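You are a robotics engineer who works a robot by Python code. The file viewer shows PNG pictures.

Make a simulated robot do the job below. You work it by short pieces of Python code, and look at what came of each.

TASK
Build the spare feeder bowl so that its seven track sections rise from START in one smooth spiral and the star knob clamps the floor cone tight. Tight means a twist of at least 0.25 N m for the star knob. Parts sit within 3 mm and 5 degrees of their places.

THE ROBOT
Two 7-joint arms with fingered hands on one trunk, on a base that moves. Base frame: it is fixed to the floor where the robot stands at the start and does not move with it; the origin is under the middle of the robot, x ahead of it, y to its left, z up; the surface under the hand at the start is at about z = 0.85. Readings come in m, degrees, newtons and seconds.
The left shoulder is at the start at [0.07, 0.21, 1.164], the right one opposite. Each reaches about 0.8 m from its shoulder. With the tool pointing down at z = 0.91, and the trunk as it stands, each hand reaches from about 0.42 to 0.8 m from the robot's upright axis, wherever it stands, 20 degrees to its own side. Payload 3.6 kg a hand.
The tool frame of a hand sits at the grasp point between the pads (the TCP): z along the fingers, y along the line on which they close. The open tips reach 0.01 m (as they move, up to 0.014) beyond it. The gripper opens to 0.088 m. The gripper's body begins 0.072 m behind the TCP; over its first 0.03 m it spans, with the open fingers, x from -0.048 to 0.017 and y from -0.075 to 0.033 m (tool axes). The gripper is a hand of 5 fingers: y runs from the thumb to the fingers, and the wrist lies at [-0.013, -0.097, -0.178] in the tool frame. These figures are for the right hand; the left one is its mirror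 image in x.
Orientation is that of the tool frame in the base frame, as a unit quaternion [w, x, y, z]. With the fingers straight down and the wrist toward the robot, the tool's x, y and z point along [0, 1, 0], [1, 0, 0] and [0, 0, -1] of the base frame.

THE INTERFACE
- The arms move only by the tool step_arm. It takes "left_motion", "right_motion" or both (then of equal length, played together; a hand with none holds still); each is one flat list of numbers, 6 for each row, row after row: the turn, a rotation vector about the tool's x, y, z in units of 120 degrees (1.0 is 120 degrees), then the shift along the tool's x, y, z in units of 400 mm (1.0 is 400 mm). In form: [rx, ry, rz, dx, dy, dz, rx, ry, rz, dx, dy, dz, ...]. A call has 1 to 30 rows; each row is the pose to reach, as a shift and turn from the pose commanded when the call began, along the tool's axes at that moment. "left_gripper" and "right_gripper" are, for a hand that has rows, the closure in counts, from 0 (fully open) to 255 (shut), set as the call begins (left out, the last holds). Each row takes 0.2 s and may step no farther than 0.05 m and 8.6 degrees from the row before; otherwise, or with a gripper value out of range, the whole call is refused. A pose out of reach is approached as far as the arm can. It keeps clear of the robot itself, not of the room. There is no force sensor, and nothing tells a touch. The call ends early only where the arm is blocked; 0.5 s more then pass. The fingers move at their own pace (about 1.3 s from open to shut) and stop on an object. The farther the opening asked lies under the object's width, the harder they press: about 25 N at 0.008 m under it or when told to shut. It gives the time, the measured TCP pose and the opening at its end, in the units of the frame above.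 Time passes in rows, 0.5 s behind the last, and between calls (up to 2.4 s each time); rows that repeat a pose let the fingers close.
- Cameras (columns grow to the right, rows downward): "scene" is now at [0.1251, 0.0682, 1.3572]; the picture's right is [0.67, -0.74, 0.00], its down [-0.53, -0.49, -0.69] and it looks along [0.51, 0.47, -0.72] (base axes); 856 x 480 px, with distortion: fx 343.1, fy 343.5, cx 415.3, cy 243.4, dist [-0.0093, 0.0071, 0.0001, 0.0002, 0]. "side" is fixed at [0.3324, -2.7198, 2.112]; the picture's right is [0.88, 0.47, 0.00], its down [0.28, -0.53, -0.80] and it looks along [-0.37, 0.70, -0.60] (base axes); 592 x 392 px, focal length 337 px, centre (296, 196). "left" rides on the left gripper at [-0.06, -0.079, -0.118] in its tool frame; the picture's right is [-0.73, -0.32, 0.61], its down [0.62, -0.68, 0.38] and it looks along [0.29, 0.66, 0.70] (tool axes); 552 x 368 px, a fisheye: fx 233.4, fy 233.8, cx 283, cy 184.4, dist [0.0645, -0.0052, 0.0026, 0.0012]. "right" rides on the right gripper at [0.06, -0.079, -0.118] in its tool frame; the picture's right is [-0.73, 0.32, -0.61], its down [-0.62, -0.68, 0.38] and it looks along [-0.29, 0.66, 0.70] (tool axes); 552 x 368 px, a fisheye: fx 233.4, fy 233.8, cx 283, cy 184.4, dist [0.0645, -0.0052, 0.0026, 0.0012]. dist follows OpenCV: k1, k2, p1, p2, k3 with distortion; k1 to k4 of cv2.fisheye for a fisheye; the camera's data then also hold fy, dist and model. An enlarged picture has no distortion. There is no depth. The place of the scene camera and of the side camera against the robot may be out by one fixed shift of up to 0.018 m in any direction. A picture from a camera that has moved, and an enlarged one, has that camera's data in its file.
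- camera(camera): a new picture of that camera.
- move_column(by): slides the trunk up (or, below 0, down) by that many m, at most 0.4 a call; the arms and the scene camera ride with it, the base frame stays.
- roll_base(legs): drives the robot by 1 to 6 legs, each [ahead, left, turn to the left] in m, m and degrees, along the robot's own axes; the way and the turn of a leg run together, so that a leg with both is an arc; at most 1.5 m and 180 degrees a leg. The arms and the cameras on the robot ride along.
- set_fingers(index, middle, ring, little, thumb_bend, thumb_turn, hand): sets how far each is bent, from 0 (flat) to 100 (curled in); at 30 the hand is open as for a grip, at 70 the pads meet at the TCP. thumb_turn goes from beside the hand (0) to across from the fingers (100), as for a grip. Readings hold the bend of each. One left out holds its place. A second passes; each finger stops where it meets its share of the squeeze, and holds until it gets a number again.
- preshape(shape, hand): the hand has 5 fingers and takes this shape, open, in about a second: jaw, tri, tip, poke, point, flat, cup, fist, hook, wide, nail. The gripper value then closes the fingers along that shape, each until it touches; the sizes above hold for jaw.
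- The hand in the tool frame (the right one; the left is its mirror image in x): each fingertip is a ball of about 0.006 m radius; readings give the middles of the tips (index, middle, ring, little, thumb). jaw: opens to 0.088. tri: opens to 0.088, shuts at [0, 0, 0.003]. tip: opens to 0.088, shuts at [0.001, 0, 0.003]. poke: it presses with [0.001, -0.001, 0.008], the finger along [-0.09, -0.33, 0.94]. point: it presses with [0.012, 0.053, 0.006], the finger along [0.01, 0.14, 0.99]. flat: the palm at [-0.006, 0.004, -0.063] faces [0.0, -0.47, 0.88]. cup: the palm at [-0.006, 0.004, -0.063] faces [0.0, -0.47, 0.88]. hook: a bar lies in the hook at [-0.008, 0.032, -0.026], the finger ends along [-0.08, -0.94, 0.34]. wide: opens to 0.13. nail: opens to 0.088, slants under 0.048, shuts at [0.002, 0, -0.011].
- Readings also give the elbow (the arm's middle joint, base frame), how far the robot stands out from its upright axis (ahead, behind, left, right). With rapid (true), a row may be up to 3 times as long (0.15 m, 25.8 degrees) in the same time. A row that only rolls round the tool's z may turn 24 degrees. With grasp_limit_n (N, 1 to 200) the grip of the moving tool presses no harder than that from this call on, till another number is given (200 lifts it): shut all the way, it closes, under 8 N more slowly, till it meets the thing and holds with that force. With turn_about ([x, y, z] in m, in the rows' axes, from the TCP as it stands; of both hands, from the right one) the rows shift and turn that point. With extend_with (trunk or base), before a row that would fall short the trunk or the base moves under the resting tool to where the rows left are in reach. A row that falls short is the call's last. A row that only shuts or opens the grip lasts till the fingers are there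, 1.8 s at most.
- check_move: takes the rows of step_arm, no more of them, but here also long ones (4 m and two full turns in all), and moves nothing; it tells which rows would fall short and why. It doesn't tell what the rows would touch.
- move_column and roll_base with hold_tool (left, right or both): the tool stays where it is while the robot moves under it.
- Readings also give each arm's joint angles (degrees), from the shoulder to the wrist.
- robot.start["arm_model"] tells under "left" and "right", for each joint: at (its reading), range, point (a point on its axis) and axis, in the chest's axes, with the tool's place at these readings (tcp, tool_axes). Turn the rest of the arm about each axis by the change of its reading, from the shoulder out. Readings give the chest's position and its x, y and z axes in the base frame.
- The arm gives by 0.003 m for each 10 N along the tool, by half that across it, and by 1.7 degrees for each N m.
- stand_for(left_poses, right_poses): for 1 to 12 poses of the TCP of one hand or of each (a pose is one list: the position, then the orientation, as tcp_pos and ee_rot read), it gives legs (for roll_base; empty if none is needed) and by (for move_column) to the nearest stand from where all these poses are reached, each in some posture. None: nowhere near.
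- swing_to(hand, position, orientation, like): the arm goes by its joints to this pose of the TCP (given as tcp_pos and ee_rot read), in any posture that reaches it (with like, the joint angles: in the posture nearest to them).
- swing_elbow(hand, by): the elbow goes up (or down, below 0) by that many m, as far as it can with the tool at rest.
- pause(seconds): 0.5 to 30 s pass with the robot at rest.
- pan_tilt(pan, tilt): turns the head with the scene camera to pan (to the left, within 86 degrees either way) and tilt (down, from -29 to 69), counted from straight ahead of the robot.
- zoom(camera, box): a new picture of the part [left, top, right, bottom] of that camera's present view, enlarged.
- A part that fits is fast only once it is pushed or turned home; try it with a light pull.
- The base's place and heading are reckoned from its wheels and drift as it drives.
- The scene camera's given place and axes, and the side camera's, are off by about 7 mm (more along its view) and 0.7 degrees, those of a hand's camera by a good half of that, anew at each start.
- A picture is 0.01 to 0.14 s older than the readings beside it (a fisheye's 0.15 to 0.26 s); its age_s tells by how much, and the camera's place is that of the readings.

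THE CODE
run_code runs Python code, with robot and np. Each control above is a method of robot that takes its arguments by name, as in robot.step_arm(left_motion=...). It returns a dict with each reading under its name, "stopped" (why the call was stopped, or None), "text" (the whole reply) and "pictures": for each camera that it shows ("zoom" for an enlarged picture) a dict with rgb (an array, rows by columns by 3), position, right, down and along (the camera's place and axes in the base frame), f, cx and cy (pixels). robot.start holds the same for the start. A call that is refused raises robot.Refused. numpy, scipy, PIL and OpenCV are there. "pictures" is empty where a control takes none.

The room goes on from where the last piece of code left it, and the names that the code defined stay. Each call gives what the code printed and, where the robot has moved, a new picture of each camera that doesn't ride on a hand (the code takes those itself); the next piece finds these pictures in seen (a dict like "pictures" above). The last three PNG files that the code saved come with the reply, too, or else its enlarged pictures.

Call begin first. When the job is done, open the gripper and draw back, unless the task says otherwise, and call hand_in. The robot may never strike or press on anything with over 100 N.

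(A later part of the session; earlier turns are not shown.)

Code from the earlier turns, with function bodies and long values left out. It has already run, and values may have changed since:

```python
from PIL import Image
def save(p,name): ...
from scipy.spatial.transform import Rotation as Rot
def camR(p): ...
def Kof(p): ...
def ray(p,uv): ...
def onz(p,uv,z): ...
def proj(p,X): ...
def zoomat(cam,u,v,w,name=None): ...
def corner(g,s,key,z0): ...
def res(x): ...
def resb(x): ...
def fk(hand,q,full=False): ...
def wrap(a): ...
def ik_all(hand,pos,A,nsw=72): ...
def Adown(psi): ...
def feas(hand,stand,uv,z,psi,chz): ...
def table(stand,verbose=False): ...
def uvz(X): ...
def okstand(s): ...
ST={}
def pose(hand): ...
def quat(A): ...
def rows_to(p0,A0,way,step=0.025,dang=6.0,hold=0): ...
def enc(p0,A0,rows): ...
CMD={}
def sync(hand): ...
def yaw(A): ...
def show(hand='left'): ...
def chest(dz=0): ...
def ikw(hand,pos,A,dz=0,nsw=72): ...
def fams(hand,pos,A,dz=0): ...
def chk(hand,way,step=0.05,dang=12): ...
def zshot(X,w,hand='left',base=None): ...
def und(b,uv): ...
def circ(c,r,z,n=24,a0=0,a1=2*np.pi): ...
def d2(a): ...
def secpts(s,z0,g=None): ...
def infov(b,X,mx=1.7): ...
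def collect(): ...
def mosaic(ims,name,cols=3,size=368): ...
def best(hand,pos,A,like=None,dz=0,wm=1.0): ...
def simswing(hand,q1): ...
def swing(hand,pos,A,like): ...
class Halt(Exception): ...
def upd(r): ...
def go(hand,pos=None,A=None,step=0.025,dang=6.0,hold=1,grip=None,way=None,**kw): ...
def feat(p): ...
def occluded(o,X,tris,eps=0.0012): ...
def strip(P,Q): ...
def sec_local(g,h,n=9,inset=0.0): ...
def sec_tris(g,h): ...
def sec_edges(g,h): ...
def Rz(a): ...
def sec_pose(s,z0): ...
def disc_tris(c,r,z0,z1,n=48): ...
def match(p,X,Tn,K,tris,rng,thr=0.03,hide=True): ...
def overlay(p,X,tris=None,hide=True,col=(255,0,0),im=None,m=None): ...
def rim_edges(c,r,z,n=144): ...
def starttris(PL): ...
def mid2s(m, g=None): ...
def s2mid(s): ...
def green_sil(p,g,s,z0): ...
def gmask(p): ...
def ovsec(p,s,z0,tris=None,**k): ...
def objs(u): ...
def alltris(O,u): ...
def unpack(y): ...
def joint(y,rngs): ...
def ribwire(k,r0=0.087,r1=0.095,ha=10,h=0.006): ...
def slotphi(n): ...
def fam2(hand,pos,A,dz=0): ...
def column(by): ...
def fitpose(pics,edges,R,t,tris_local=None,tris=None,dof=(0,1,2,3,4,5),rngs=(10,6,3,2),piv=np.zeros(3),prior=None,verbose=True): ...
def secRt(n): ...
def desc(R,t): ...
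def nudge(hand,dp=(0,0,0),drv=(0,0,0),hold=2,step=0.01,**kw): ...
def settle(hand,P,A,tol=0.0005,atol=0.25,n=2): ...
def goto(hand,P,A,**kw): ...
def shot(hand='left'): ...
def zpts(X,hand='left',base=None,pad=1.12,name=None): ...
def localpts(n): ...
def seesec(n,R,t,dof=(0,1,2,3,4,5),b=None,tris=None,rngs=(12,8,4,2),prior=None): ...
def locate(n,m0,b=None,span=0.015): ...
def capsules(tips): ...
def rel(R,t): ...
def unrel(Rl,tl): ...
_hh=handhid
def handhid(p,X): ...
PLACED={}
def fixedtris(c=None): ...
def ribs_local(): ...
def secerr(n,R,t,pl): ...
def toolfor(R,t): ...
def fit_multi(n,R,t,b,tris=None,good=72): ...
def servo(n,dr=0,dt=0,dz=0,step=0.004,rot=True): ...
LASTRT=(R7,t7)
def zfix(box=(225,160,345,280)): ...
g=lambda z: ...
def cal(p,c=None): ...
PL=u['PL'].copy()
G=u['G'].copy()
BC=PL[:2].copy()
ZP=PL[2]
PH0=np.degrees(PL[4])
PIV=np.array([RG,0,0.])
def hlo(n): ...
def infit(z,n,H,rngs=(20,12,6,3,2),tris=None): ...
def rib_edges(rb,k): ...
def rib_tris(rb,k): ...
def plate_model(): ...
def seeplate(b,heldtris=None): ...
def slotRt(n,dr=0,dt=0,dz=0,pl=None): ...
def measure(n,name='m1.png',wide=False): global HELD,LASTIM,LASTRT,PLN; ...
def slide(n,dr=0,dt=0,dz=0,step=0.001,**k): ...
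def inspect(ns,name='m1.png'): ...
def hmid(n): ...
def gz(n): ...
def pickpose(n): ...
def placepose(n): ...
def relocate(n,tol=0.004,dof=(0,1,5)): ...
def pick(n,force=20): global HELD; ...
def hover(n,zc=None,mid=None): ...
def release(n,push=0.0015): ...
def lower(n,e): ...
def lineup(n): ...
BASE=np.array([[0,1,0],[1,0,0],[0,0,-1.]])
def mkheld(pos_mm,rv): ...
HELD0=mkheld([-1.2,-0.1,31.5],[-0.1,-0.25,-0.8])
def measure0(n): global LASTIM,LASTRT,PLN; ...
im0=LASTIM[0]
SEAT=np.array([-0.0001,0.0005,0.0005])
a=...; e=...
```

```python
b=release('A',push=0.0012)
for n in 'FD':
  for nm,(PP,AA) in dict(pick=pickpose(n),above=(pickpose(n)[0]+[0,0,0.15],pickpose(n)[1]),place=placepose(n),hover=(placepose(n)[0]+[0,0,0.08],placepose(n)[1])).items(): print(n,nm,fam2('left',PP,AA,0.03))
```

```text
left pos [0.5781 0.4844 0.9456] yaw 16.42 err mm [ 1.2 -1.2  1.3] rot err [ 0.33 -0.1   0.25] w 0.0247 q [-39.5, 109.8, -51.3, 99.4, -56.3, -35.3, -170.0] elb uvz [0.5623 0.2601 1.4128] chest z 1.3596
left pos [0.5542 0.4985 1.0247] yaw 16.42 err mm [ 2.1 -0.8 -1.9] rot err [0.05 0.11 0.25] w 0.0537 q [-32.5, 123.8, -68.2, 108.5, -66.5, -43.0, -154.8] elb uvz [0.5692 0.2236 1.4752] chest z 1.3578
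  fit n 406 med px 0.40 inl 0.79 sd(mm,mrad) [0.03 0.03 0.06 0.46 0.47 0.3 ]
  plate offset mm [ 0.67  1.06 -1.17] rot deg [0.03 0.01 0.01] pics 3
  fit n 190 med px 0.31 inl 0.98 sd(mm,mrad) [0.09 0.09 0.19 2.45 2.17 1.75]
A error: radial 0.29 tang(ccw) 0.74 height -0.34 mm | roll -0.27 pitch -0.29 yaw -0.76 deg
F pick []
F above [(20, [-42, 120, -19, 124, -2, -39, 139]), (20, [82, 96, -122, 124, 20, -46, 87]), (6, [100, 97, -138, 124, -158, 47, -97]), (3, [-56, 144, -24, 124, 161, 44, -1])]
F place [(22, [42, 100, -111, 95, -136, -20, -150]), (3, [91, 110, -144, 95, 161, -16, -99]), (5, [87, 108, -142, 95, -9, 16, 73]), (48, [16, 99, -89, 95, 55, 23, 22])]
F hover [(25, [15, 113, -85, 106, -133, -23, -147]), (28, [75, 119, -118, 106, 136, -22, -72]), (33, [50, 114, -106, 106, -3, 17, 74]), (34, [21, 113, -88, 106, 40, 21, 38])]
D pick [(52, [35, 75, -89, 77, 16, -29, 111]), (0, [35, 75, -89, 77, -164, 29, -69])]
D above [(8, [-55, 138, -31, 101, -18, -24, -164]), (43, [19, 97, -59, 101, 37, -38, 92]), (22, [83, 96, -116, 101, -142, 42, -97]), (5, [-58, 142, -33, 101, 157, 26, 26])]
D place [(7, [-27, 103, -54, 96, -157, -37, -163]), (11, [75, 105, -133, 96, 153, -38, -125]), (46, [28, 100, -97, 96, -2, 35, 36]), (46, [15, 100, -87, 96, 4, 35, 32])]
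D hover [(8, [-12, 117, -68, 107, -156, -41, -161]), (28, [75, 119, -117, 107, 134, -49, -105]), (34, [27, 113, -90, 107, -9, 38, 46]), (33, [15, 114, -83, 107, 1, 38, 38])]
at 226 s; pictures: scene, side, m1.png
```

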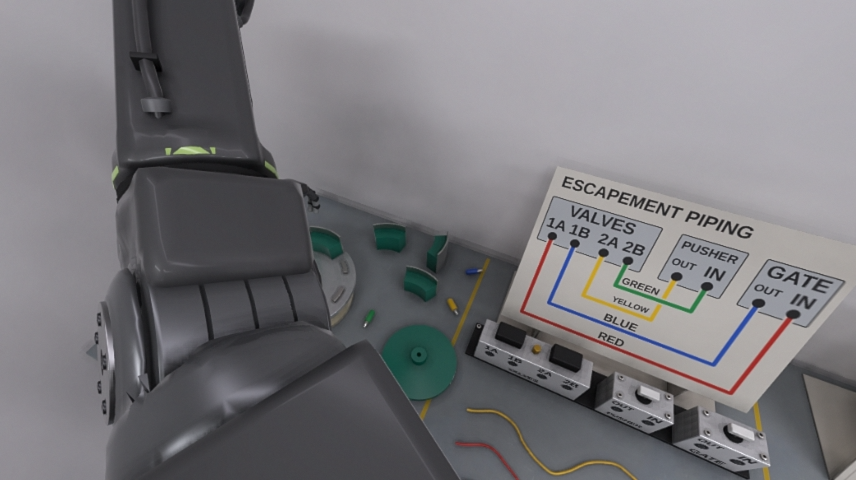

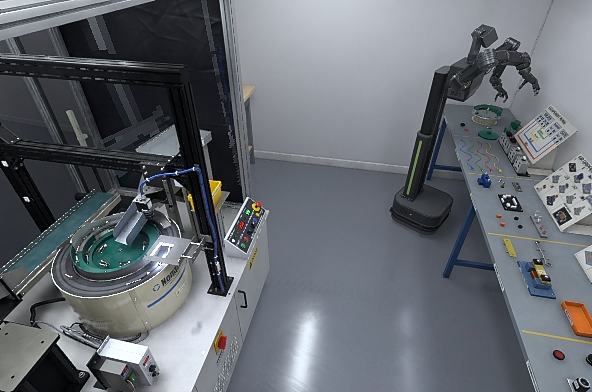

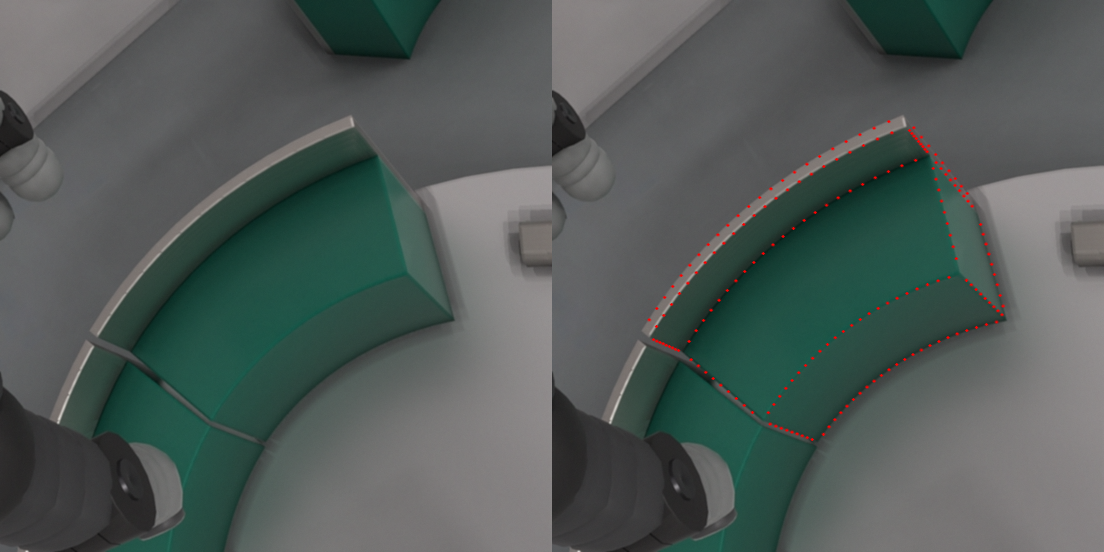

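```python
r=column(0.03); p,A=CMD['left']; 
P=np.array([0.63,0.36,1.07]); A=Adown(9)
q=best('left',P,A,like=[40,105,-90,120,10,-35,100],wm=0.3); print(q); simswing('left',q[0])
r=swing('left',P,A,q[0])
P,A=pickpose('F'); P2,A2=placepose('F')
r=chk('left',[(np.r_[P[:2],1.0],A),(P,A),(np.r_[P[:2],1.04],A),(np.r_[P2[:2],1.04],A2),(P2,A2)],step=0.03,dang=8)
```

```text
(array([ 39.1489, 112.2034, -85.8159, 124.6047,  18.6597, -26.5923,  90.8414]), np.float64(19.3952719279539), array([0.4583, 0.3178, 1.4608]))
tcp range [0.6701 0.1644 1.0568] [0.7404 0.3247 1.1106] elbow [0.4576 0.2239 1.4612] [0.572  0.318  1.5169]
left pos [0.63   0.3602 1.0699] yaw 9.17 err mm [ 0.   0.2 -0.1] rot err [ 0.01 -0.16  0.17] w 0.0537 q [40.9, 112.5, -87.2, 125.5, 18.5, -27.4, 90.6] elb uvz [0.4571 0.3179 1.4589] chest z 1.3904
every row is in reach
left fingertips at the last pose, as now bent (base frame): [[0.596, 0.388, 0.949], [0.604, 0.402, 0.949], [0.575, 0.432, 0.999], [0.579, 0.44, 1.004], [0.541, 0.426, 0.949]]
at 231 s; pictures: scene, side
```

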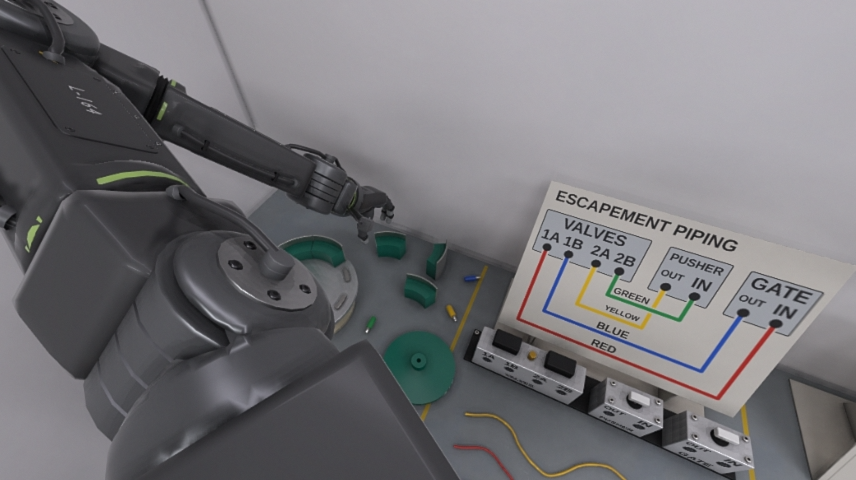

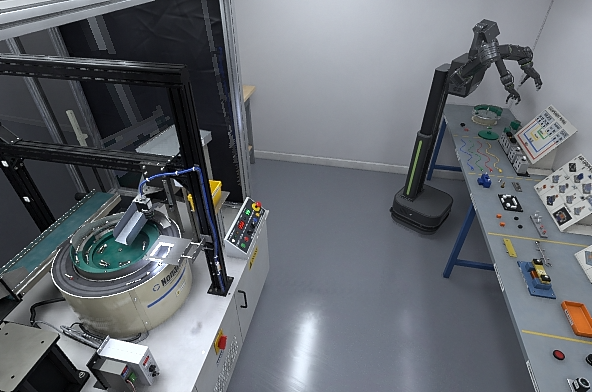

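```python
P,A=pickpose('F'); go('left',np.r_[P[:2]-0.01*d2(9),1.0],A,step=0.02,hold=2,grip=115); show(); im=relocate('F',0.006); im=relocate('E',0.008)
Rt=secRt('E'); T,A=pickpose('F'); print('E in tool frame at pick',((localpts('E')@Rt[0].T+Rt[1]-T)@A).round(3)[:,1].min())
pick('F')
```

```text
left pos [0.6618 0.2765 1.0002] yaw 9.08 err mm [-1.1  0.5  0.2] rot err [ 0.17 -0.15 -0.16] w 0.0475 q [42.4, 91.8, -90.2, 122.4, 9.8, -44.4, 99.2] elb uvz [0.5255 0.2976 1.3757] chest z 1.3896
F mid [0.6715 0.2779 0.8431] phi 9.09 pitch 0.00 roll 0.00 shift mm [-1.2  0.3  0. ] matched 184
E mid [0.767  0.3    0.8431] phi -67.45 pitch 0.00 roll 0.00 shift mm [-1.2  0.5  0. ] matched 131
E in tool frame at pick 0.059
F mid [0.6719 0.2803 0.8431] phi 8.93 pitch 0.00 roll 0.00 shift mm [0.3 2.4 0. ] matched 152
left pos [0.6709 0.2805 0.8823] yaw 8.92 err mm [-1.   0.2  1.9] rot err [ 0.26 -0.22 -0.01] w 0.0475 q [32.6, 74.7, -91.7, 99.7, -6.4, -38.6, 114.1] elb uvz [0.5548 0.256  1.2975] chest z 1.39
F mid [0.6716 0.279  0.8431] phi 8.42 pitch 0.00 roll 0.00 shift mm [-0.3 -1.3  0. ] matched 118
width 0.0243 [-0.0079  0.0172  0.0031  0.0076  0.0183  0.003  -0.0017 -0.0207  0.0017]
  fit n 135 med px 0.51 inl 0.77 sd(mm,mrad) [0.09 0.07 0.17 1.78 2.11 2.14]
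  in hand [-2.  -0.3 38.6] [ 0.01  0.05 -0.23]
left pos [0.672  0.2797 0.9393] yaw 8.92 err mm [ 0.1 -0.6 -1.1] rot err [ 0.    0.   -0.01] w 0.0236 q [36.0, 83.0, -89.7, 111.0, 1.9, -41.1, 106.1] elb uvz [0.5402 0.2792 1.3343] chest z 1.3891
at 243 s; pictures: scene, side, m1.png
```

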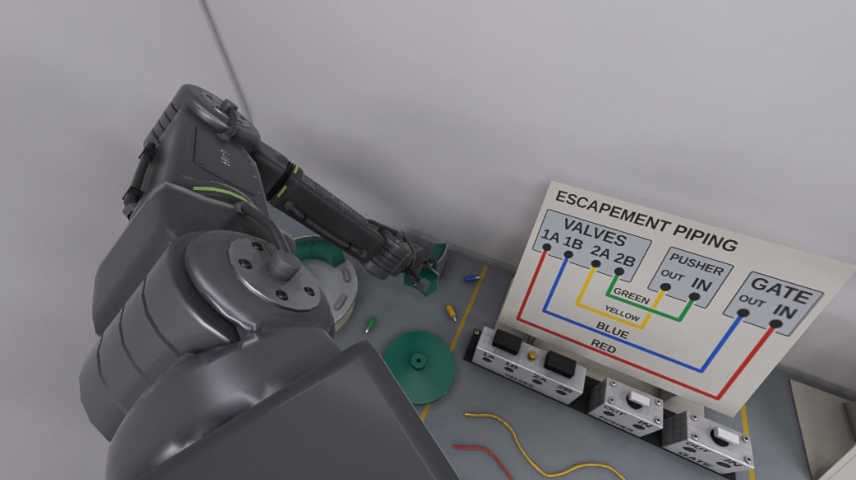

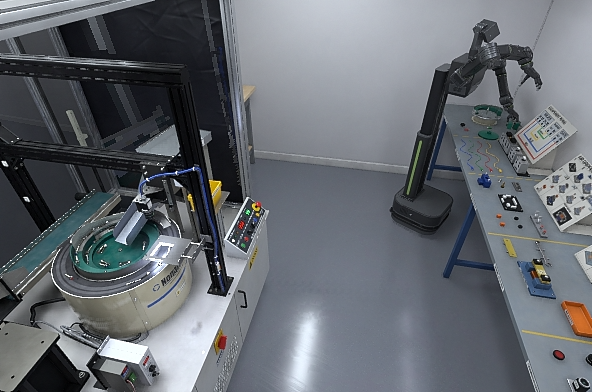

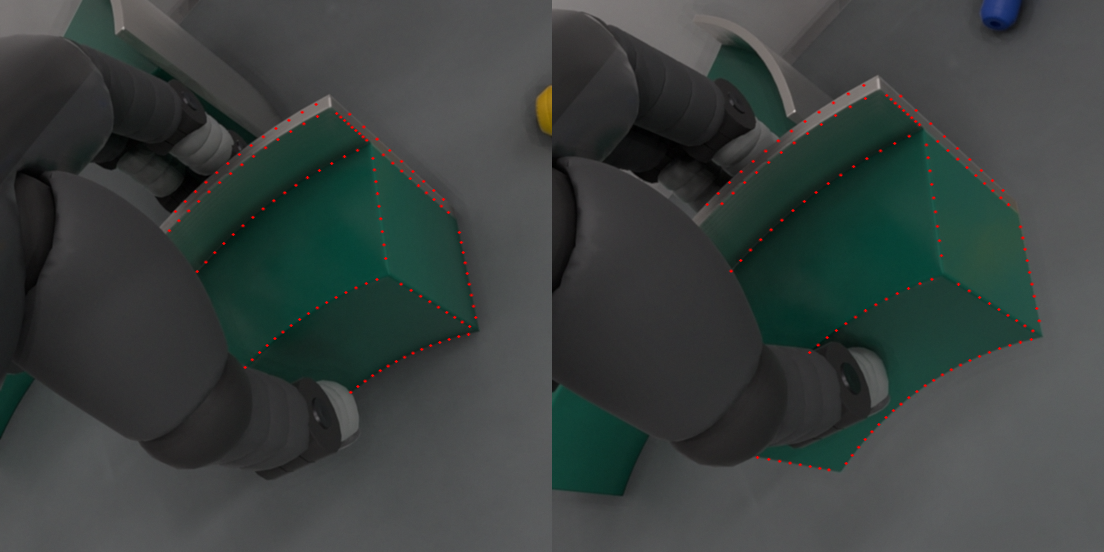

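```python
def seeplate(b,heldtris=None):
    c=np.r_[BC,ZP]; q=cal(b); E,Tl=plate_model(); pics=[]
    T=fixedtris() if heldtris is None else np.concatenate([fixedtris(),heldtris])
    for k in range(8):
        a=np.radians(PH0-45*k); X=np.vstack([circ(BC,r,ZP,9,a-0.39,a+0.39) for r in(0.078,PL[3])])
        cc=(X-q['position'])@camR(q); n=cc[:,:2]/np.maximum(cc[:,2:],1e-3); uv=proj(q,X)
        vis=(np.abs(n).max(1)<1.9)&(cc[:,2]>0.02)&(uv[:,1]<364)&(uv[:,0]<548)&~_hh(b,X)&~occluded(q['position'],X,T)
        if vis.sum()>=5: p=zpts(X[vis],base=b,pad=1.15); p['usegreen']=False; pics.append(p)
    R,t=fitpose(pics,E,np.eye(3),c,Tl,heldtris,rngs=(12,6,3,2),prior=[0.0004,0.0004,0.00012,0.0005,0.0005,0.0005],verbose=False)
    print('  plate offset mm',np.round((t-c)*1000,2),'pics',len(pics))
    TT=Tl@R.T+t if heldtris is None else np.concatenate([Tl@R.T+t,heldtris])
    return (R,t),[overlay(p,E[0]@R.T+t,TT) for p in pics]
def lineup(n):
    servo(n,0.0005,-0.001,0.014,step=0.004); e,a=measure(n,None,wide=True)
    for i in range(2):
        servo(n,SEAT[0],SEAT[1],0.0105,step=0.002,rot=np.abs(a).max()>2); e,a=measure(n,None,wide=True)
        if np.abs(e[:2]-SEAT[:2]).max()<0.0006 and abs(a[2])<2: break
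    show(); return e,a
def lower(n,e):
    for i in range(6):
        z0=ST['left_tcp_pos'][2]; h0=e[2]; d=min(0.004,h0+0.0012); slide(n,dz=-d,step=0.001); e,a=measure(n,None,wide=True); show()
        sunk=max(h0-e[2],z0-ST['left_tcp_pos'][2])
        if np.abs(a[:2]).max()>3 or (e[2]>0.0022 and sunk<0.5*d): print('not sinking freely'); break
        if e[2]<0.0014 and d<0.004: break
    Image.fromarray(LASTIM[0]).save('z1.png'); return e,a
e,a=hover('F',zc=1.04)
assert np.abs(e[:2]).max()<0.008 and np.abs(a).max()<5
e,a=lineup('F'); Image.fromarray(LASTIM[0]).save('z1.png')
assert np.abs(e[:2]).max()<0.0015 and np.abs(a).max()<2.5
e,a=lower('F',e)
```

```text
left pos [0.5709 0.4098 1.0133] yaw -27.90 err mm [-0.9  0.2 -1.8] rot err [0.01 0.29 0.21] w 0.023 q [53.9, 111.2, -111.2, 104.0, 2.7, 14.8, 67.7] elb uvz [0.4421 0.3319 1.4361] chest z 1.3927
  fit n 135 med px 0.39 inl 0.84 sd(mm,mrad) [0.08 0.06 0.15 1.61 2.27 1.95]
  in hand [-1.1 -0.5 38.3] [ 0.43  0.71 -0.39]
  plate offset mm [-0.12  0.71 -0.31] pics 4
F error: radial 0.11 tang(ccw) -2.03 height 60.65 mm | roll 0.30 pitch 0.91 yaw 0.07 deg
  fit n 134 med px 0.49 inl 0.83 sd(mm,mrad) [0.09 0.06 0.16 1.7  2.3  2.05]
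  in hand [-0.8 -0.7 38.4] [ 0.25  0.84 -1.26]
  plate offset mm [ 0.94  0.5  -0.31] pics 4
F error: radial 0.48 tang(ccw) 0.14 height 13.85 mm | roll 0.08 pitch 0.11 yaw -1.22 deg
  fit n 134 med px 0.49 inl 0.84 sd(mm,mrad) [0.09 0.06 0.16 1.61 2.34 2.03]
  in hand [-0.8 -0.7 38.3] [ 0.05  0.97 -1.56]
  plate offset mm [-0.47 -0.42 -0.3 ] pics 4
F error: radial 0.03 tang(ccw) 0.98 height 11.02 mm | roll -0.11 pitch 0.23 yaw -1.47 deg
left pos [0.5714 0.4113 0.9637] yaw -28.25 err mm [-0.4 -0.1 -1.4] rot err [ 0.25  0.15 -0.07] w 0.0234 q [73.3, 105.5, -132.9, 95.7, 12.6, 16.2, 54.5] elb uvz [0.4526 0.3274 1.3931] chest z 1.3928
  fit n 126 med px 0.46 inl 0.88 sd(mm,mrad) [0.12 0.06 0.2  1.77 2.59 2.29]
  in hand [-0.7 -0.9 38.1] [ 0.14  0.92 -1.49]
  plate offset mm [ 1.27  1.03 -0.21] pics 4
F error: radial -0.23 tang(ccw) 0.75 height 7.86 mm | roll -0.01 pitch 0.19 yaw -1.37 deg
left pos [0.5729 0.4125 0.9604] yaw -28.25 err mm [ 1.1  1.1 -0.7] rot err [ 0.25  0.15 -0.07] w 0.0234 q [75.0, 105.1, -134.8, 95.2, 13.7, 16.2, 53.3] elb uvz [0.4542 0.331  1.3866] chest z 1.3927
  fit n 134 med px 0.51 inl 0.81 sd(mm,mrad) [0.1  0.07 0.18 1.82 2.47 2.21]
  in hand [-1.  -0.6 38.6] [ 0.04  0.98 -0.88]
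  plate offset mm [ 0.57 -0.33  0.04] pics 4
F error: radial 0.11 tang(ccw) 0.16 height 4.23 mm | roll -0.10 pitch 0.27 yaw -0.78 deg
left pos [0.5721 0.4109 0.9575] yaw -28.25 err mm [ 0.3 -0.5  0.4] rot err [ 0.25  0.15 -0.07] w 0.0234 q [77.0, 105.7, -136.2, 95.3, 10.6, 16.1, 55.7] elb uvz [0.4498 0.3303 1.386 ] chest z 1.3898
  fit n 132 med px 0.59 inl 0.86 sd(mm,mrad) [0.1  0.07 0.17 1.81 2.52 2.11]
  in hand [-0.8 -1.  38.5] [ 0.32  1.38 -0.77]
  plate offset mm [ 1.04  0.79 -0.26] pics 4
F error: radial 0.08 tang(ccw) -0.31 height -0.93 mm | roll -0.08 pitch 0.25 yaw -0.71 deg
left pos [0.5724 0.4116 0.952 ] yaw -28.25 err mm [ 0.6  0.2 -1.1] rot err [-0.14 -0.09 -0.07] w 0.0234 q [79.3, 105.3, -138.6, 94.3, 11.8, 16.6, 54.5] elb uvz [0.4554 0.329  1.3823] chest z 1.3898
  fit n 133 med px 0.57 inl 0.80 sd(mm,mrad) [0.11 0.07 0.19 1.81 2.14 2.33]
  in hand [-0.8 -0.7 38.8] [0.47 0.74 0.23]
  plate offset mm [ 1.05  0.61 -0.25] pics 4
F error: radial 0.31 tang(ccw) -0.20 height -1.19 mm | roll 0.06 pitch -0.38 yaw 0.29 deg
left pos [0.5724 0.4115 0.952 ] yaw -28.25 err mm [ 0.6  0.1 -0.8] rot err [-0.14 -0.09 -0.07] w 0.0234 q [79.3, 105.3, -138.6, 94.4, 11.8, 16.6, 54.5] elb uvz [0.4554 0.329  1.3823] chest z 1.3898
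at 257 s; pictures: scene, side, z1.png
```

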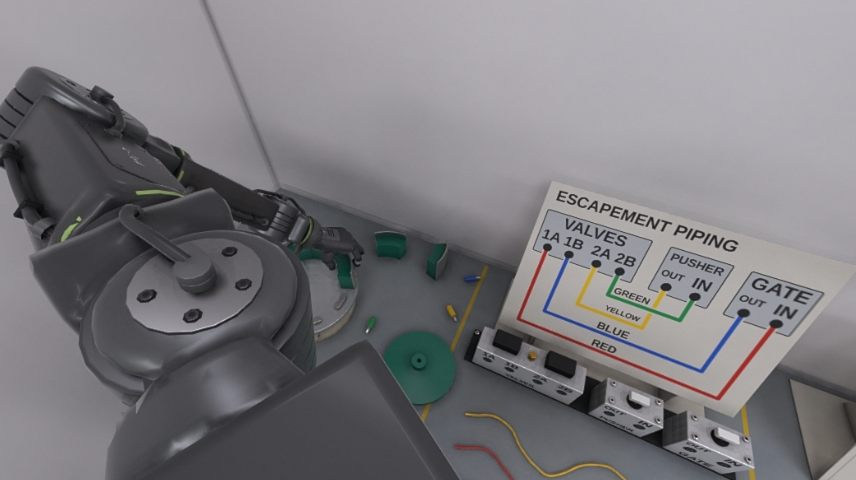

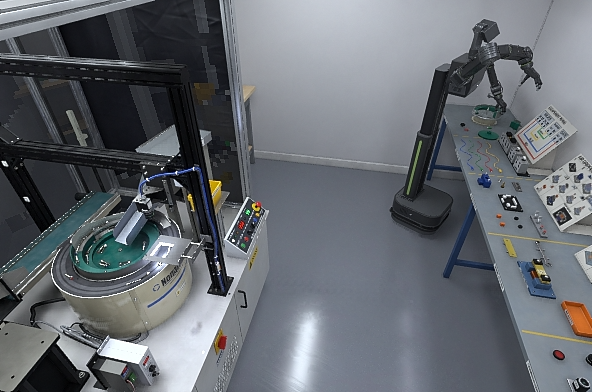

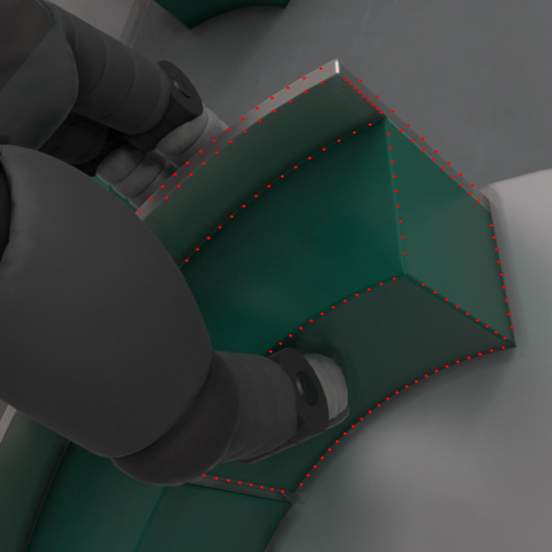

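```python
b=release('F',push=0.002)
P,A=pickpose('D'); P2,A2=placepose('D')
r=chk('left',[(np.r_[P[:2],1.04],A),(P,A),(np.r_[P[:2],1.055],A),(np.r_[P2[:2],1.055],A2),(P2,A2)],step=0.05,dang=8)
```

```text
left pos [0.5724 0.4115 0.9517] yaw -28.41 err mm [0.6 0.1 0.9] rot err [ 0.04 -0.39 -0.23] w 0.0236 q [80.0, 105.2, -139.3, 94.0, 12.1, 16.8, 54.1] elb uvz [0.4528 0.3293 1.3787] chest z 1.3887
left pos [0.564  0.4376 1.0323] yaw -28.24 err mm [ 0.3 -0.9 -1.1] rot err [-0.2   0.01 -0.07] w 0.0533 q [53.5, 114.6, -109.9, 100.5, 1.1, 22.6, 68.7] elb uvz [0.4265 0.3324 1.4411] chest z 1.3896
  plate offset mm [ 0.74  0.59 -0.23] pics 2
  fit n 196 med px 0.27 inl 0.98 sd(mm,mrad) [0.09 0.09 0.18 2.14 1.94 1.68]
F error: radial 0.05 tang(ccw) 0.59 height -0.24 mm | roll -0.12 pitch -0.32 yaw -1.39 deg
every row is in reach
left fingertips at the last pose, as now bent (base frame): [[0.517, 0.332, 0.954], [0.531, 0.335, 0.955], [0.533, 0.376, 1.004], [0.543, 0.38, 1.01], [0.505, 0.396, 0.956]]
at 265 s; pictures: scene, side, m1.png
```

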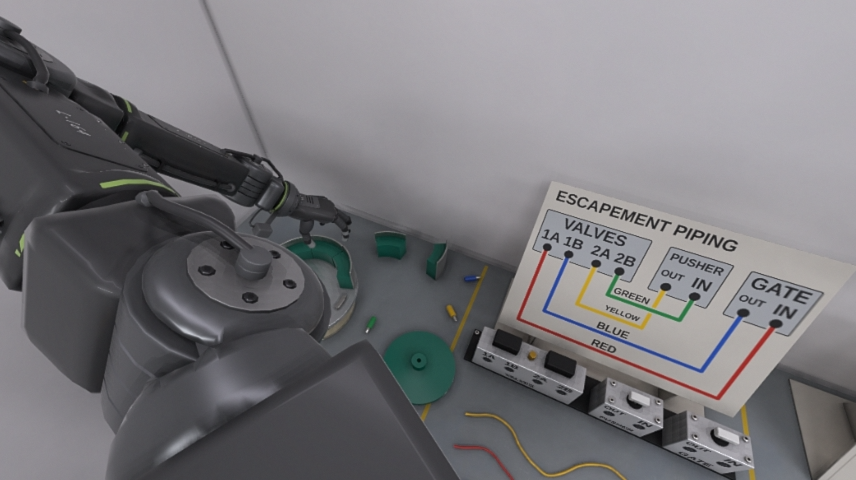

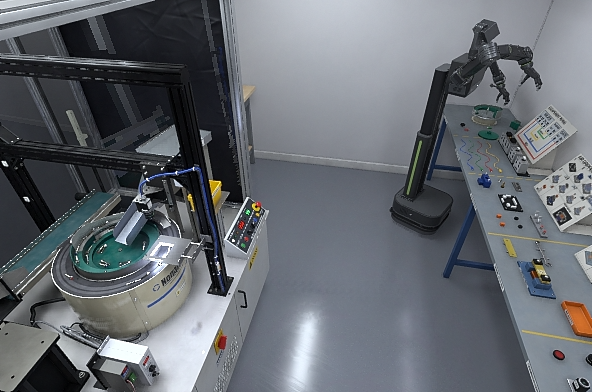

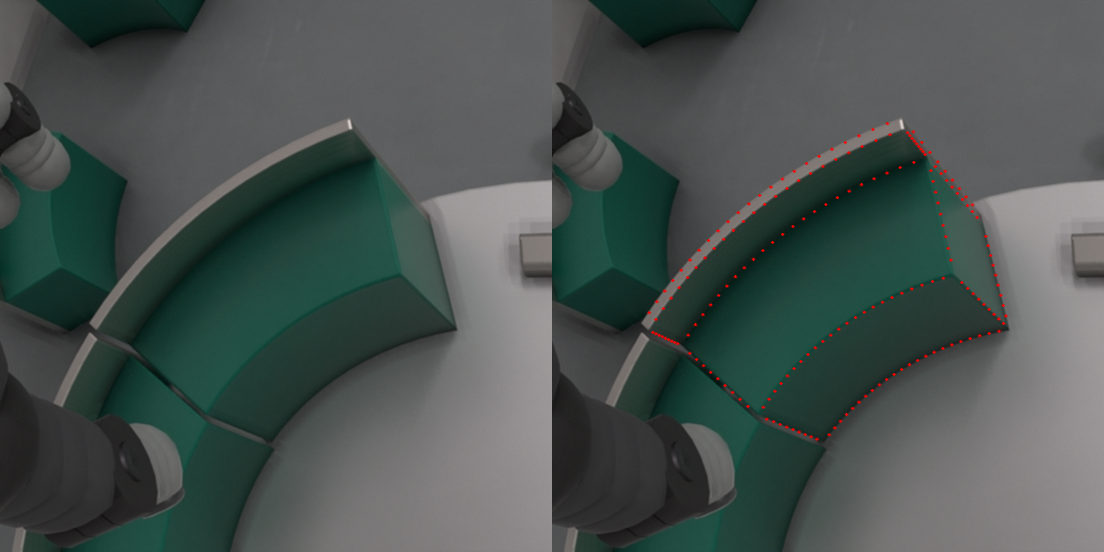

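```python
P,A=pickpose('D'); go('left',np.r_[P[:2]-0.01*d2(33),1.04],A,step=0.02,hold=2,grip=115); show(); im=relocate('D',0.006)
pick('D')
```

```text
left pos [0.7134 0.4199 1.0381] yaw 32.77 err mm [-0.2  0.7 -1.9] rot err [-0.04  0.41  0.08] w 0.0479 q [39.5, 97.1, -78.0, 104.3, 35.7, -40.2, 91.2] elb uvz [0.5086 0.3036 1.4012] chest z 1.3903
D mid [0.7221 0.4261 0.8431] phi 33.19 pitch 0.00 roll 0.00 shift mm [0.1 1.5 0. ] matched 191
D mid [0.7218 0.4244 0.8431] phi 32.43 pitch 0.00 roll 0.00 shift mm [-0.3 -1.7  0. ] matched 152
left pos [0.7233 0.4241 0.8905] yaw 32.61 err mm [ 1.5 -0.3  3. ] rot err [ 0.36 -0.07  0.19] w 0.0479 q [29.5, 75.1, -81.3, 77.7, 16.1, -29.8, 108.7] elb uvz [0.5534 0.2559 1.2991] chest z 1.3891
D mid [0.7221 0.4274 0.8431] phi 31.59 pitch 0.00 roll 0.00 shift mm [0.3 3.  0. ] matched 107
width 0.0241 [-0.0068  0.0175  0.0029  0.0077  0.0184  0.0035  0.     -0.0209  0.0016]
  fit n 123 med px 0.43 inl 0.86 sd(mm,mrad) [0.08 0.08 0.18 1.56 2.05 2.01]
  in hand [ 2.6 -0.6 46. ] [-1.3  -0.32  0.42]
left pos [0.7225 0.4224 0.9457] yaw 32.51 err mm [ 0.7 -2.  -1.8] rot err [-0.31 -0.09  0.09] w 0.0239 q [32.3, 84.1, -79.8, 89.2, 23.3, -33.4, 102.2] elb uvz [0.5405 0.2792 1.3438] chest z 1.3895
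at 278 s; pictures: scene, side, m1.png
```

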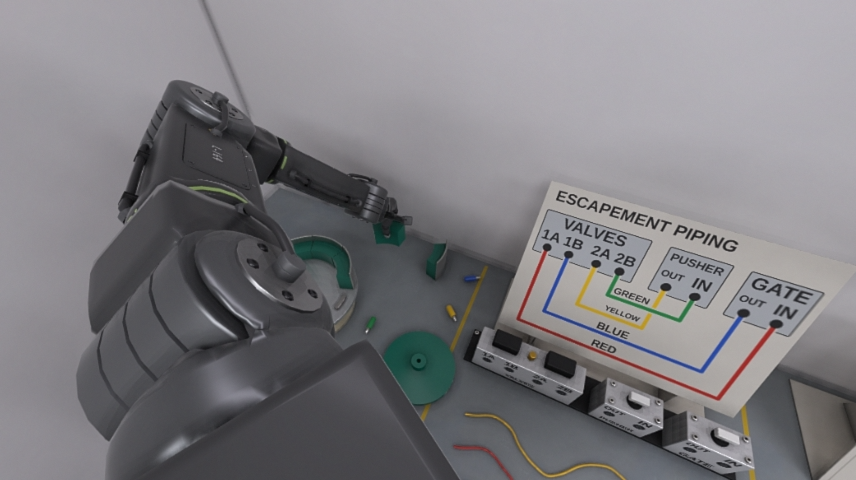

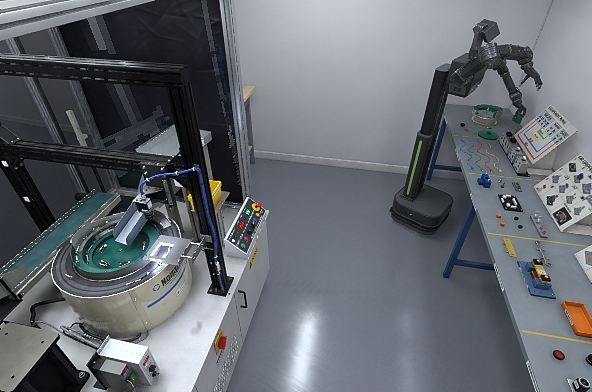

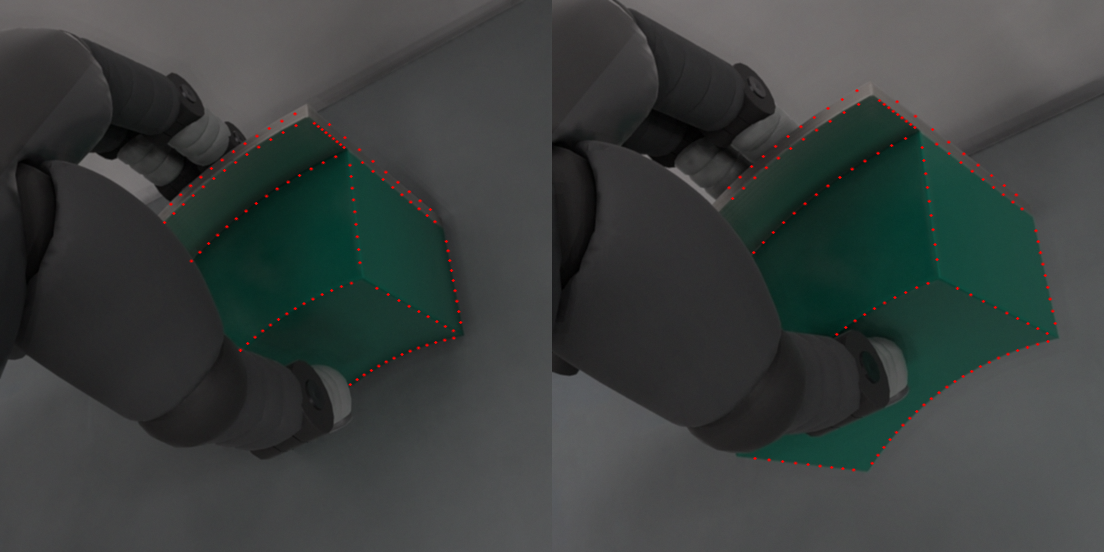

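```python
e,a=hover('D',zc=1.055)
assert np.abs(e[:2]).max()<0.008 and np.abs(a).max()<5
e,a=lineup('D'); Image.fromarray(LASTIM[0]).save('z1.png')
assert np.abs(e[:2]).max()<0.0015 and np.abs(a).max()<2.5
e,a=lower('D',e)
```

```text
left pos [0.5115 0.3604 1.0301] yaw -74.02 err mm [ 1.5 -1.   0.6] rot err [-0.38 -0.07 -0.26] w 0.0238 q [23.9, 112.3, -90.0, 108.0, -4.0, 35.4, 39.2] elb uvz [0.4753 0.3086 1.4747] chest z 1.3895
  fit n 131 med px 0.34 inl 0.79 sd(mm,mrad) [0.08 0.07 0.16 1.33 2.   1.74]
  in hand [ 1.8 -1.  45.5] [-2.38  0.09 -0.15]
  plate offset mm [ 0.94 -0.91  0.05] pics 3
D error: radial 1.18 tang(ccw) -2.36 height 69.88 mm | roll -1.13 pitch 0.04 yaw -0.82 deg
  fit n 130 med px 0.39 inl 0.87 sd(mm,mrad) [0.07 0.07 0.14 1.38 1.86 1.71]
  in hand [ 1.1 -1.1 45.6] [-2.6  -0.01  0.73]
  plate offset mm [-0.62  0.74 -0.06] pics 3
D error: radial 1.36 tang(ccw) -2.12 height 12.25 mm | roll -0.29 pitch -0.03 yaw 1.09 deg
  fit n 130 med px 0.39 inl 0.86 sd(mm,mrad) [0.07 0.07 0.14 1.36 1.84 1.72]
  in hand [ 1.1 -1.1 45.6] [-2.62 -0.04  0.71]
  plate offset mm [ 0.6   0.78 -0.07] pics 3
D error: radial 0.11 tang(ccw) -0.29 height 12.70 mm | roll -0.31 pitch -0.06 yaw 0.96 deg
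  fit n 130 med px 0.37 inl 0.87 sd(mm,mrad) [0.08 0.07 0.14 1.47 1.94 1.74]
  in hand [ 1.3 -1.1 45.6] [-2.21 -0.08  0.6 ]
  plate offset mm [ 0.07  0.74 -0.03] pics 3
D error: radial 0.31 tang(ccw) 0.76 height 7.58 mm | roll 0.22 pitch -0.11 yaw 0.73 deg
left pos [0.513  0.3635 0.9677] yaw -73.21 err mm [-0.1 -1.3 -1.9] rot err [-0.29 -0.09 -0.28] w 0.0235 q [27.0, 102.1, -97.2, 99.7, 2.8, 32.7, 30.3] elb uvz [0.4946 0.3078 1.4217] chest z 1.3895
  fit n 130 med px 0.37 inl 0.86 sd(mm,mrad) [0.08 0.07 0.14 1.43 1.92 1.73]
  in hand [ 1.1 -1.1 45.7] [-2.49  0.11  0.4 ]
  plate offset mm [ 0.94  0.34 -0.03] pics 3
D error: radial -0.04 tang(ccw) 0.27 height 4.88 mm | roll -0.05 pitch 0.19 yaw 0.65 deg
left pos [0.5136 0.3632 0.9651] yaw -73.09 err mm [ 0.5 -1.6 -0.5] rot err [-0.18 -0.07 -0.16] w 0.0226 q [27.1, 101.6, -97.6, 99.4, 3.3, 32.5, 29.8] elb uvz [0.4948 0.3088 1.4201] chest z 1.3895
  fit n 129 med px 0.36 inl 0.87 sd(mm,mrad) [0.08 0.07 0.14 1.51 2.11 1.7 ]
  in hand [ 1.2 -1.3 45.7] [-2.08  0.37 -0.16]
  plate offset mm [ 0.68  1.22 -0.08] pics 2
D error: radial -0.38 tang(ccw) 0.45 height -0.12 mm | roll 0.22 pitch 0.37 yaw 0.10 deg
left pos [0.5134 0.3644 0.9601] yaw -73.09 err mm [ 0.3 -0.4 -1.5] rot err [-0.31  0.02 -0.16] w 0.0226 q [27.1, 100.8, -98.0, 98.6, 3.8, 32.6, 29.2] elb uvz [0.4963 0.307  1.4162] chest z 1.3895
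  fit n 129 med px 0.38 inl 0.86 sd(mm,mrad) [0.08 0.07 0.14 1.45 2.1  1.7 ]
  in hand [ 1.  -1.2 45.4] [-2.2   0.02  0.34]
  plate offset mm [ 0.68  1.09 -0.06] pics 2
D error: radial 0.09 tang(ccw) -0.04 height -0.31 mm | roll 0.21 pitch -0.12 yaw 0.70 deg
left pos [0.5131 0.3639 0.9596] yaw -72.98 err mm [-0.  -0.9 -0.9] rot err [-0.41 -0.11 -0.05] w 0.0226 q [27.2, 100.7, -98.1, 98.6, 4.0, 32.5, 29.0] elb uvz [0.4963 0.307  1.4162] chest z 1.3896
at 296 s; pictures: scene, side, z1.png
```

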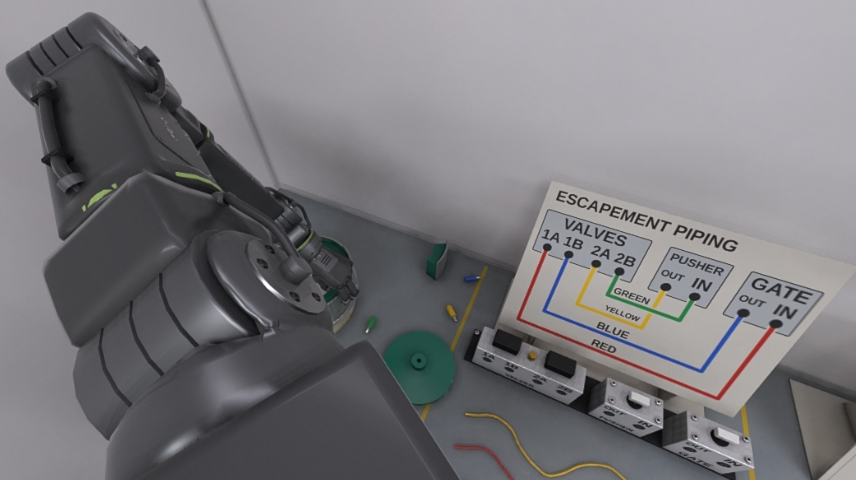

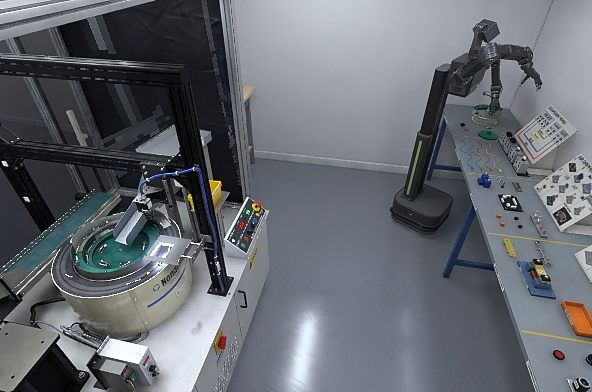

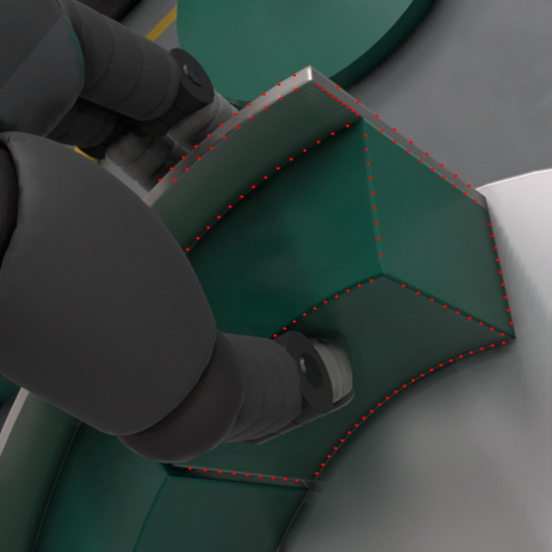

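```python
b=release('D',push=0.0015)
for dz in(-0.05,-0.08,-0.11):
  for nm,(PP,AA) in dict(pick=pickpose('E'),above=(pickpose('E')[0]+[0,0,0.17],pickpose('E')[1]),place=placepose('E'),hover=(placepose('E')[0]+[0,0,0.09],placepose('E')[1])).items():
    q=best('left',PP,AA,like=[30,100,-90,90,-20,45,50],dz=dz); print(dz,nm,None if q is None else (np.round(q[0]),round(q[1]),q[2]))
```

```text
left pos [0.5136 0.3637 0.9593] yaw -72.98 err mm [ 0.5 -1.1  0.3] rot err [-0.41 -0.11 -0.05] w 0.0226 q [27.2, 100.7, -98.3, 98.4, 4.3, 32.7, 28.6] elb uvz [0.4995 0.3084 1.4146] chest z 1.3899
left pos [0.5255 0.3894 1.0411] yaw -72.98 err mm [-0.8 -0.4 -1.3] rot err [-0.41 -0.11 -0.05] w 0.055 q [25.4, 112.5, -89.6, 102.4, -4.2, 40.4, 40.3] elb uvz [0.4699 0.3093 1.4733] chest z 1.3909
  plate offset mm [ 0.39  0.48 -0.06] pics 2
  fit n 192 med px 0.36 inl 0.98 sd(mm,mrad) [0.11 0.09 0.21 1.92 2.15 1.71]
D error: radial -0.35 tang(ccw) -0.10 height 0.63 mm | roll 0.12 pitch -0.56 yaw 2.82 deg
-0.05 pick (array([ 52.,  67., -90.,  58., -34.,  46.,  82.]), 35, array([0.5953, 0.2131, 1.249 ]))
-0.05 above (array([ 74.,  84., -91.,  82., -53.,  57., 107.]), 24, array([0.5624, 0.2685, 1.3238]))
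-0.05 place (array([ 27., 109., -92., 106., -39.,  51.,  31.]), 30, array([0.4799, 0.3132, 1.4052]))
-0.05 hover (array([ 20., 124., -81., 115., -33.,  58.,  29.]), 23, array([0.4542, 0.294 , 1.482 ]))
-0.08 pick (array([ 56.,  71., -91.,  65., -38.,  46.,  87.]), 35, array([0.5908, 0.2275, 1.2381]))
-0.08 above (array([-35., 112.,   0.,  83., -18.,  48.,  90.]), 31, array([0.5806, 0.2376, 1.3883]))
-0.08 place (array([ 30., 114., -91., 110., -41.,  55.,  33.]), 26, array([0.4627, 0.3145, 1.3959]))
-0.08 hover (array([ 24., 129., -80., 117., -33.,  62.,  31.]), 18, array([0.4333, 0.2917, 1.4677]))
-0.11 pick (array([ 57.,  75., -88.,  70., -43.,  48.,  92.]), 33, array([0.5834, 0.2405, 1.2214]))
-0.11 above (array([-28., 113.,  -4.,  84., -19.,  50.,  93.]), 31, array([0.5727, 0.2399, 1.373 ]))
-0.11 place (array([ 22., 119., -84., 113., -36.,  55.,  31.]), 26, array([0.4622, 0.3035, 1.3965]))
-0.11 hover (array([ 27., 133., -79., 118., -34.,  67.,  33.]), 14, array([0.4125, 0.2886, 1.4505]))
at 303 s; pictures: scene, side, m1.png
```

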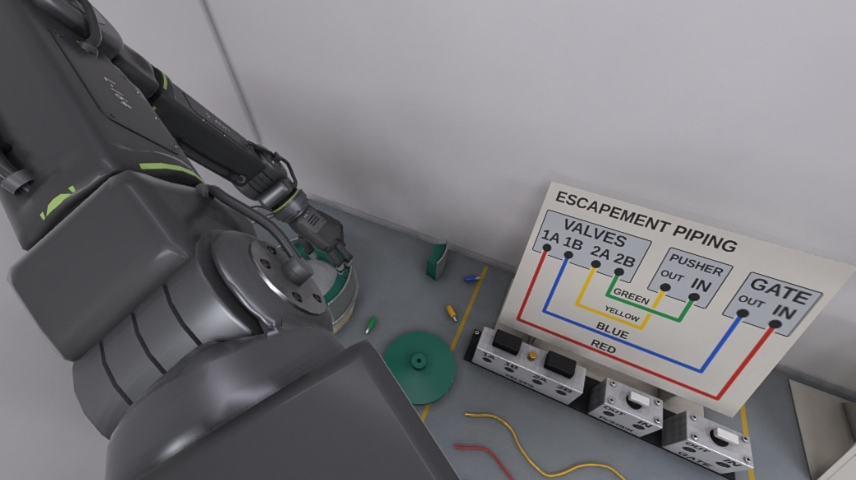

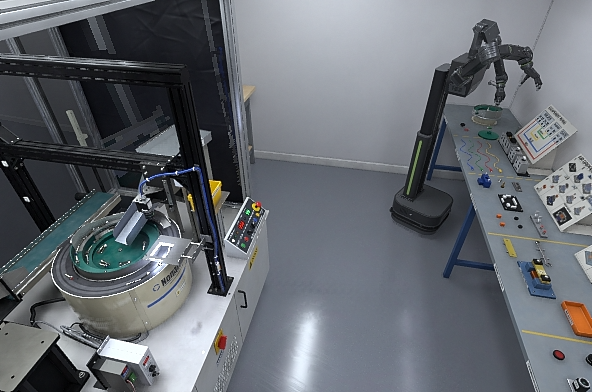

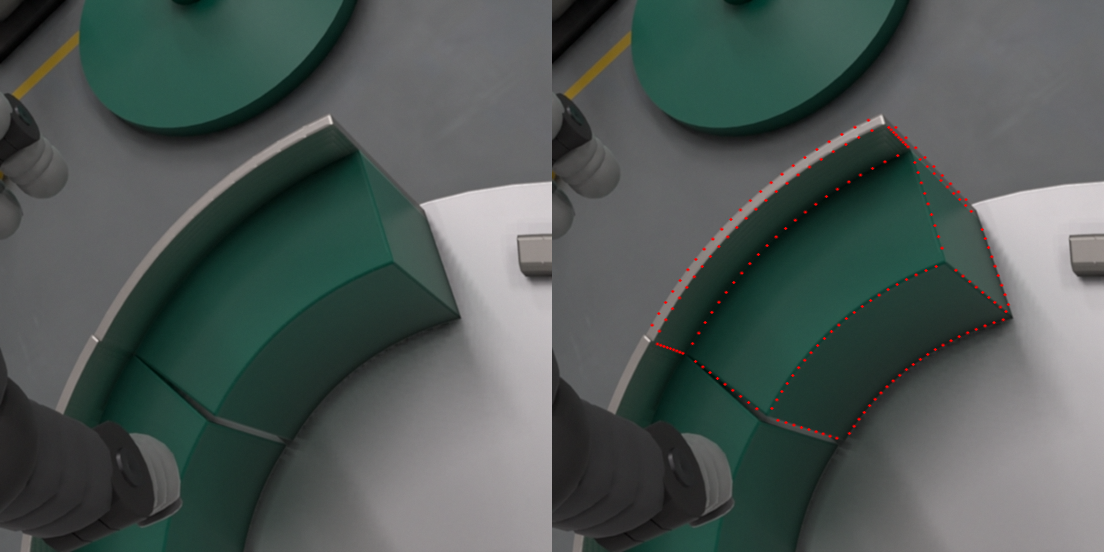

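```python
PLACED.pop('D')
P,A=placepose('D'); go('left',P+[0,0,0.05],A,step=0.012); go('left',P,A,step=0.008,hold=3); show()
HELD=rel(*slotRt('D')); e,a=measure('D',None,wide=True)
slide('D',dr=e[0],dt=e[1]*0.5) if False else None
go('left',grip=255,hold=8,grasp_limit_n=8); print(ST['left_grip_width']); e,a=measure('D',None,wide=True)
Image.fromarray(LASTIM[0]).save('z1.png')
```

```text
left pos [0.5146 0.3634 0.9594] yaw -73.45 err mm [-0.4 -1.4  0.4] rot err [-0.23 -0.03 -0.11] w 0.055 q [24.8, 99.5, -94.9, 96.6, 0.2, 34.6, 34.3] elb uvz [0.5012 0.3071 1.4127] chest z 1.3917
  fit n 118 med px 0.40 inl 0.81 sd(mm,mrad) [0.15 0.07 0.2  1.65 2.28 2.51]
  in hand [ 1.5 -2.6 44.8] [ 0.31 -0.47  3.56]
  plate offset mm [ 0.65  0.86 -0.13] pics 2
D error: radial -0.57 tang(ccw) -0.16 height 0.07 mm | roll 0.26 pitch -0.71 yaw 3.45 deg
0.0256
  fit n 129 med px 0.49 inl 0.79 sd(mm,mrad) [0.1  0.07 0.14 1.58 2.5  1.94]
  in hand [ 1.5 -3.8 43.9] [ 0.48 -0.39  3.94]
  plate offset mm [ 0.97  0.43 -0.09] pics 2
D error: radial -0.95 tang(ccw) -0.10 height 0.58 mm | roll 0.34 pitch -0.49 yaw 3.72 deg
at 310 s; pictures: scene, side, z1.png
```

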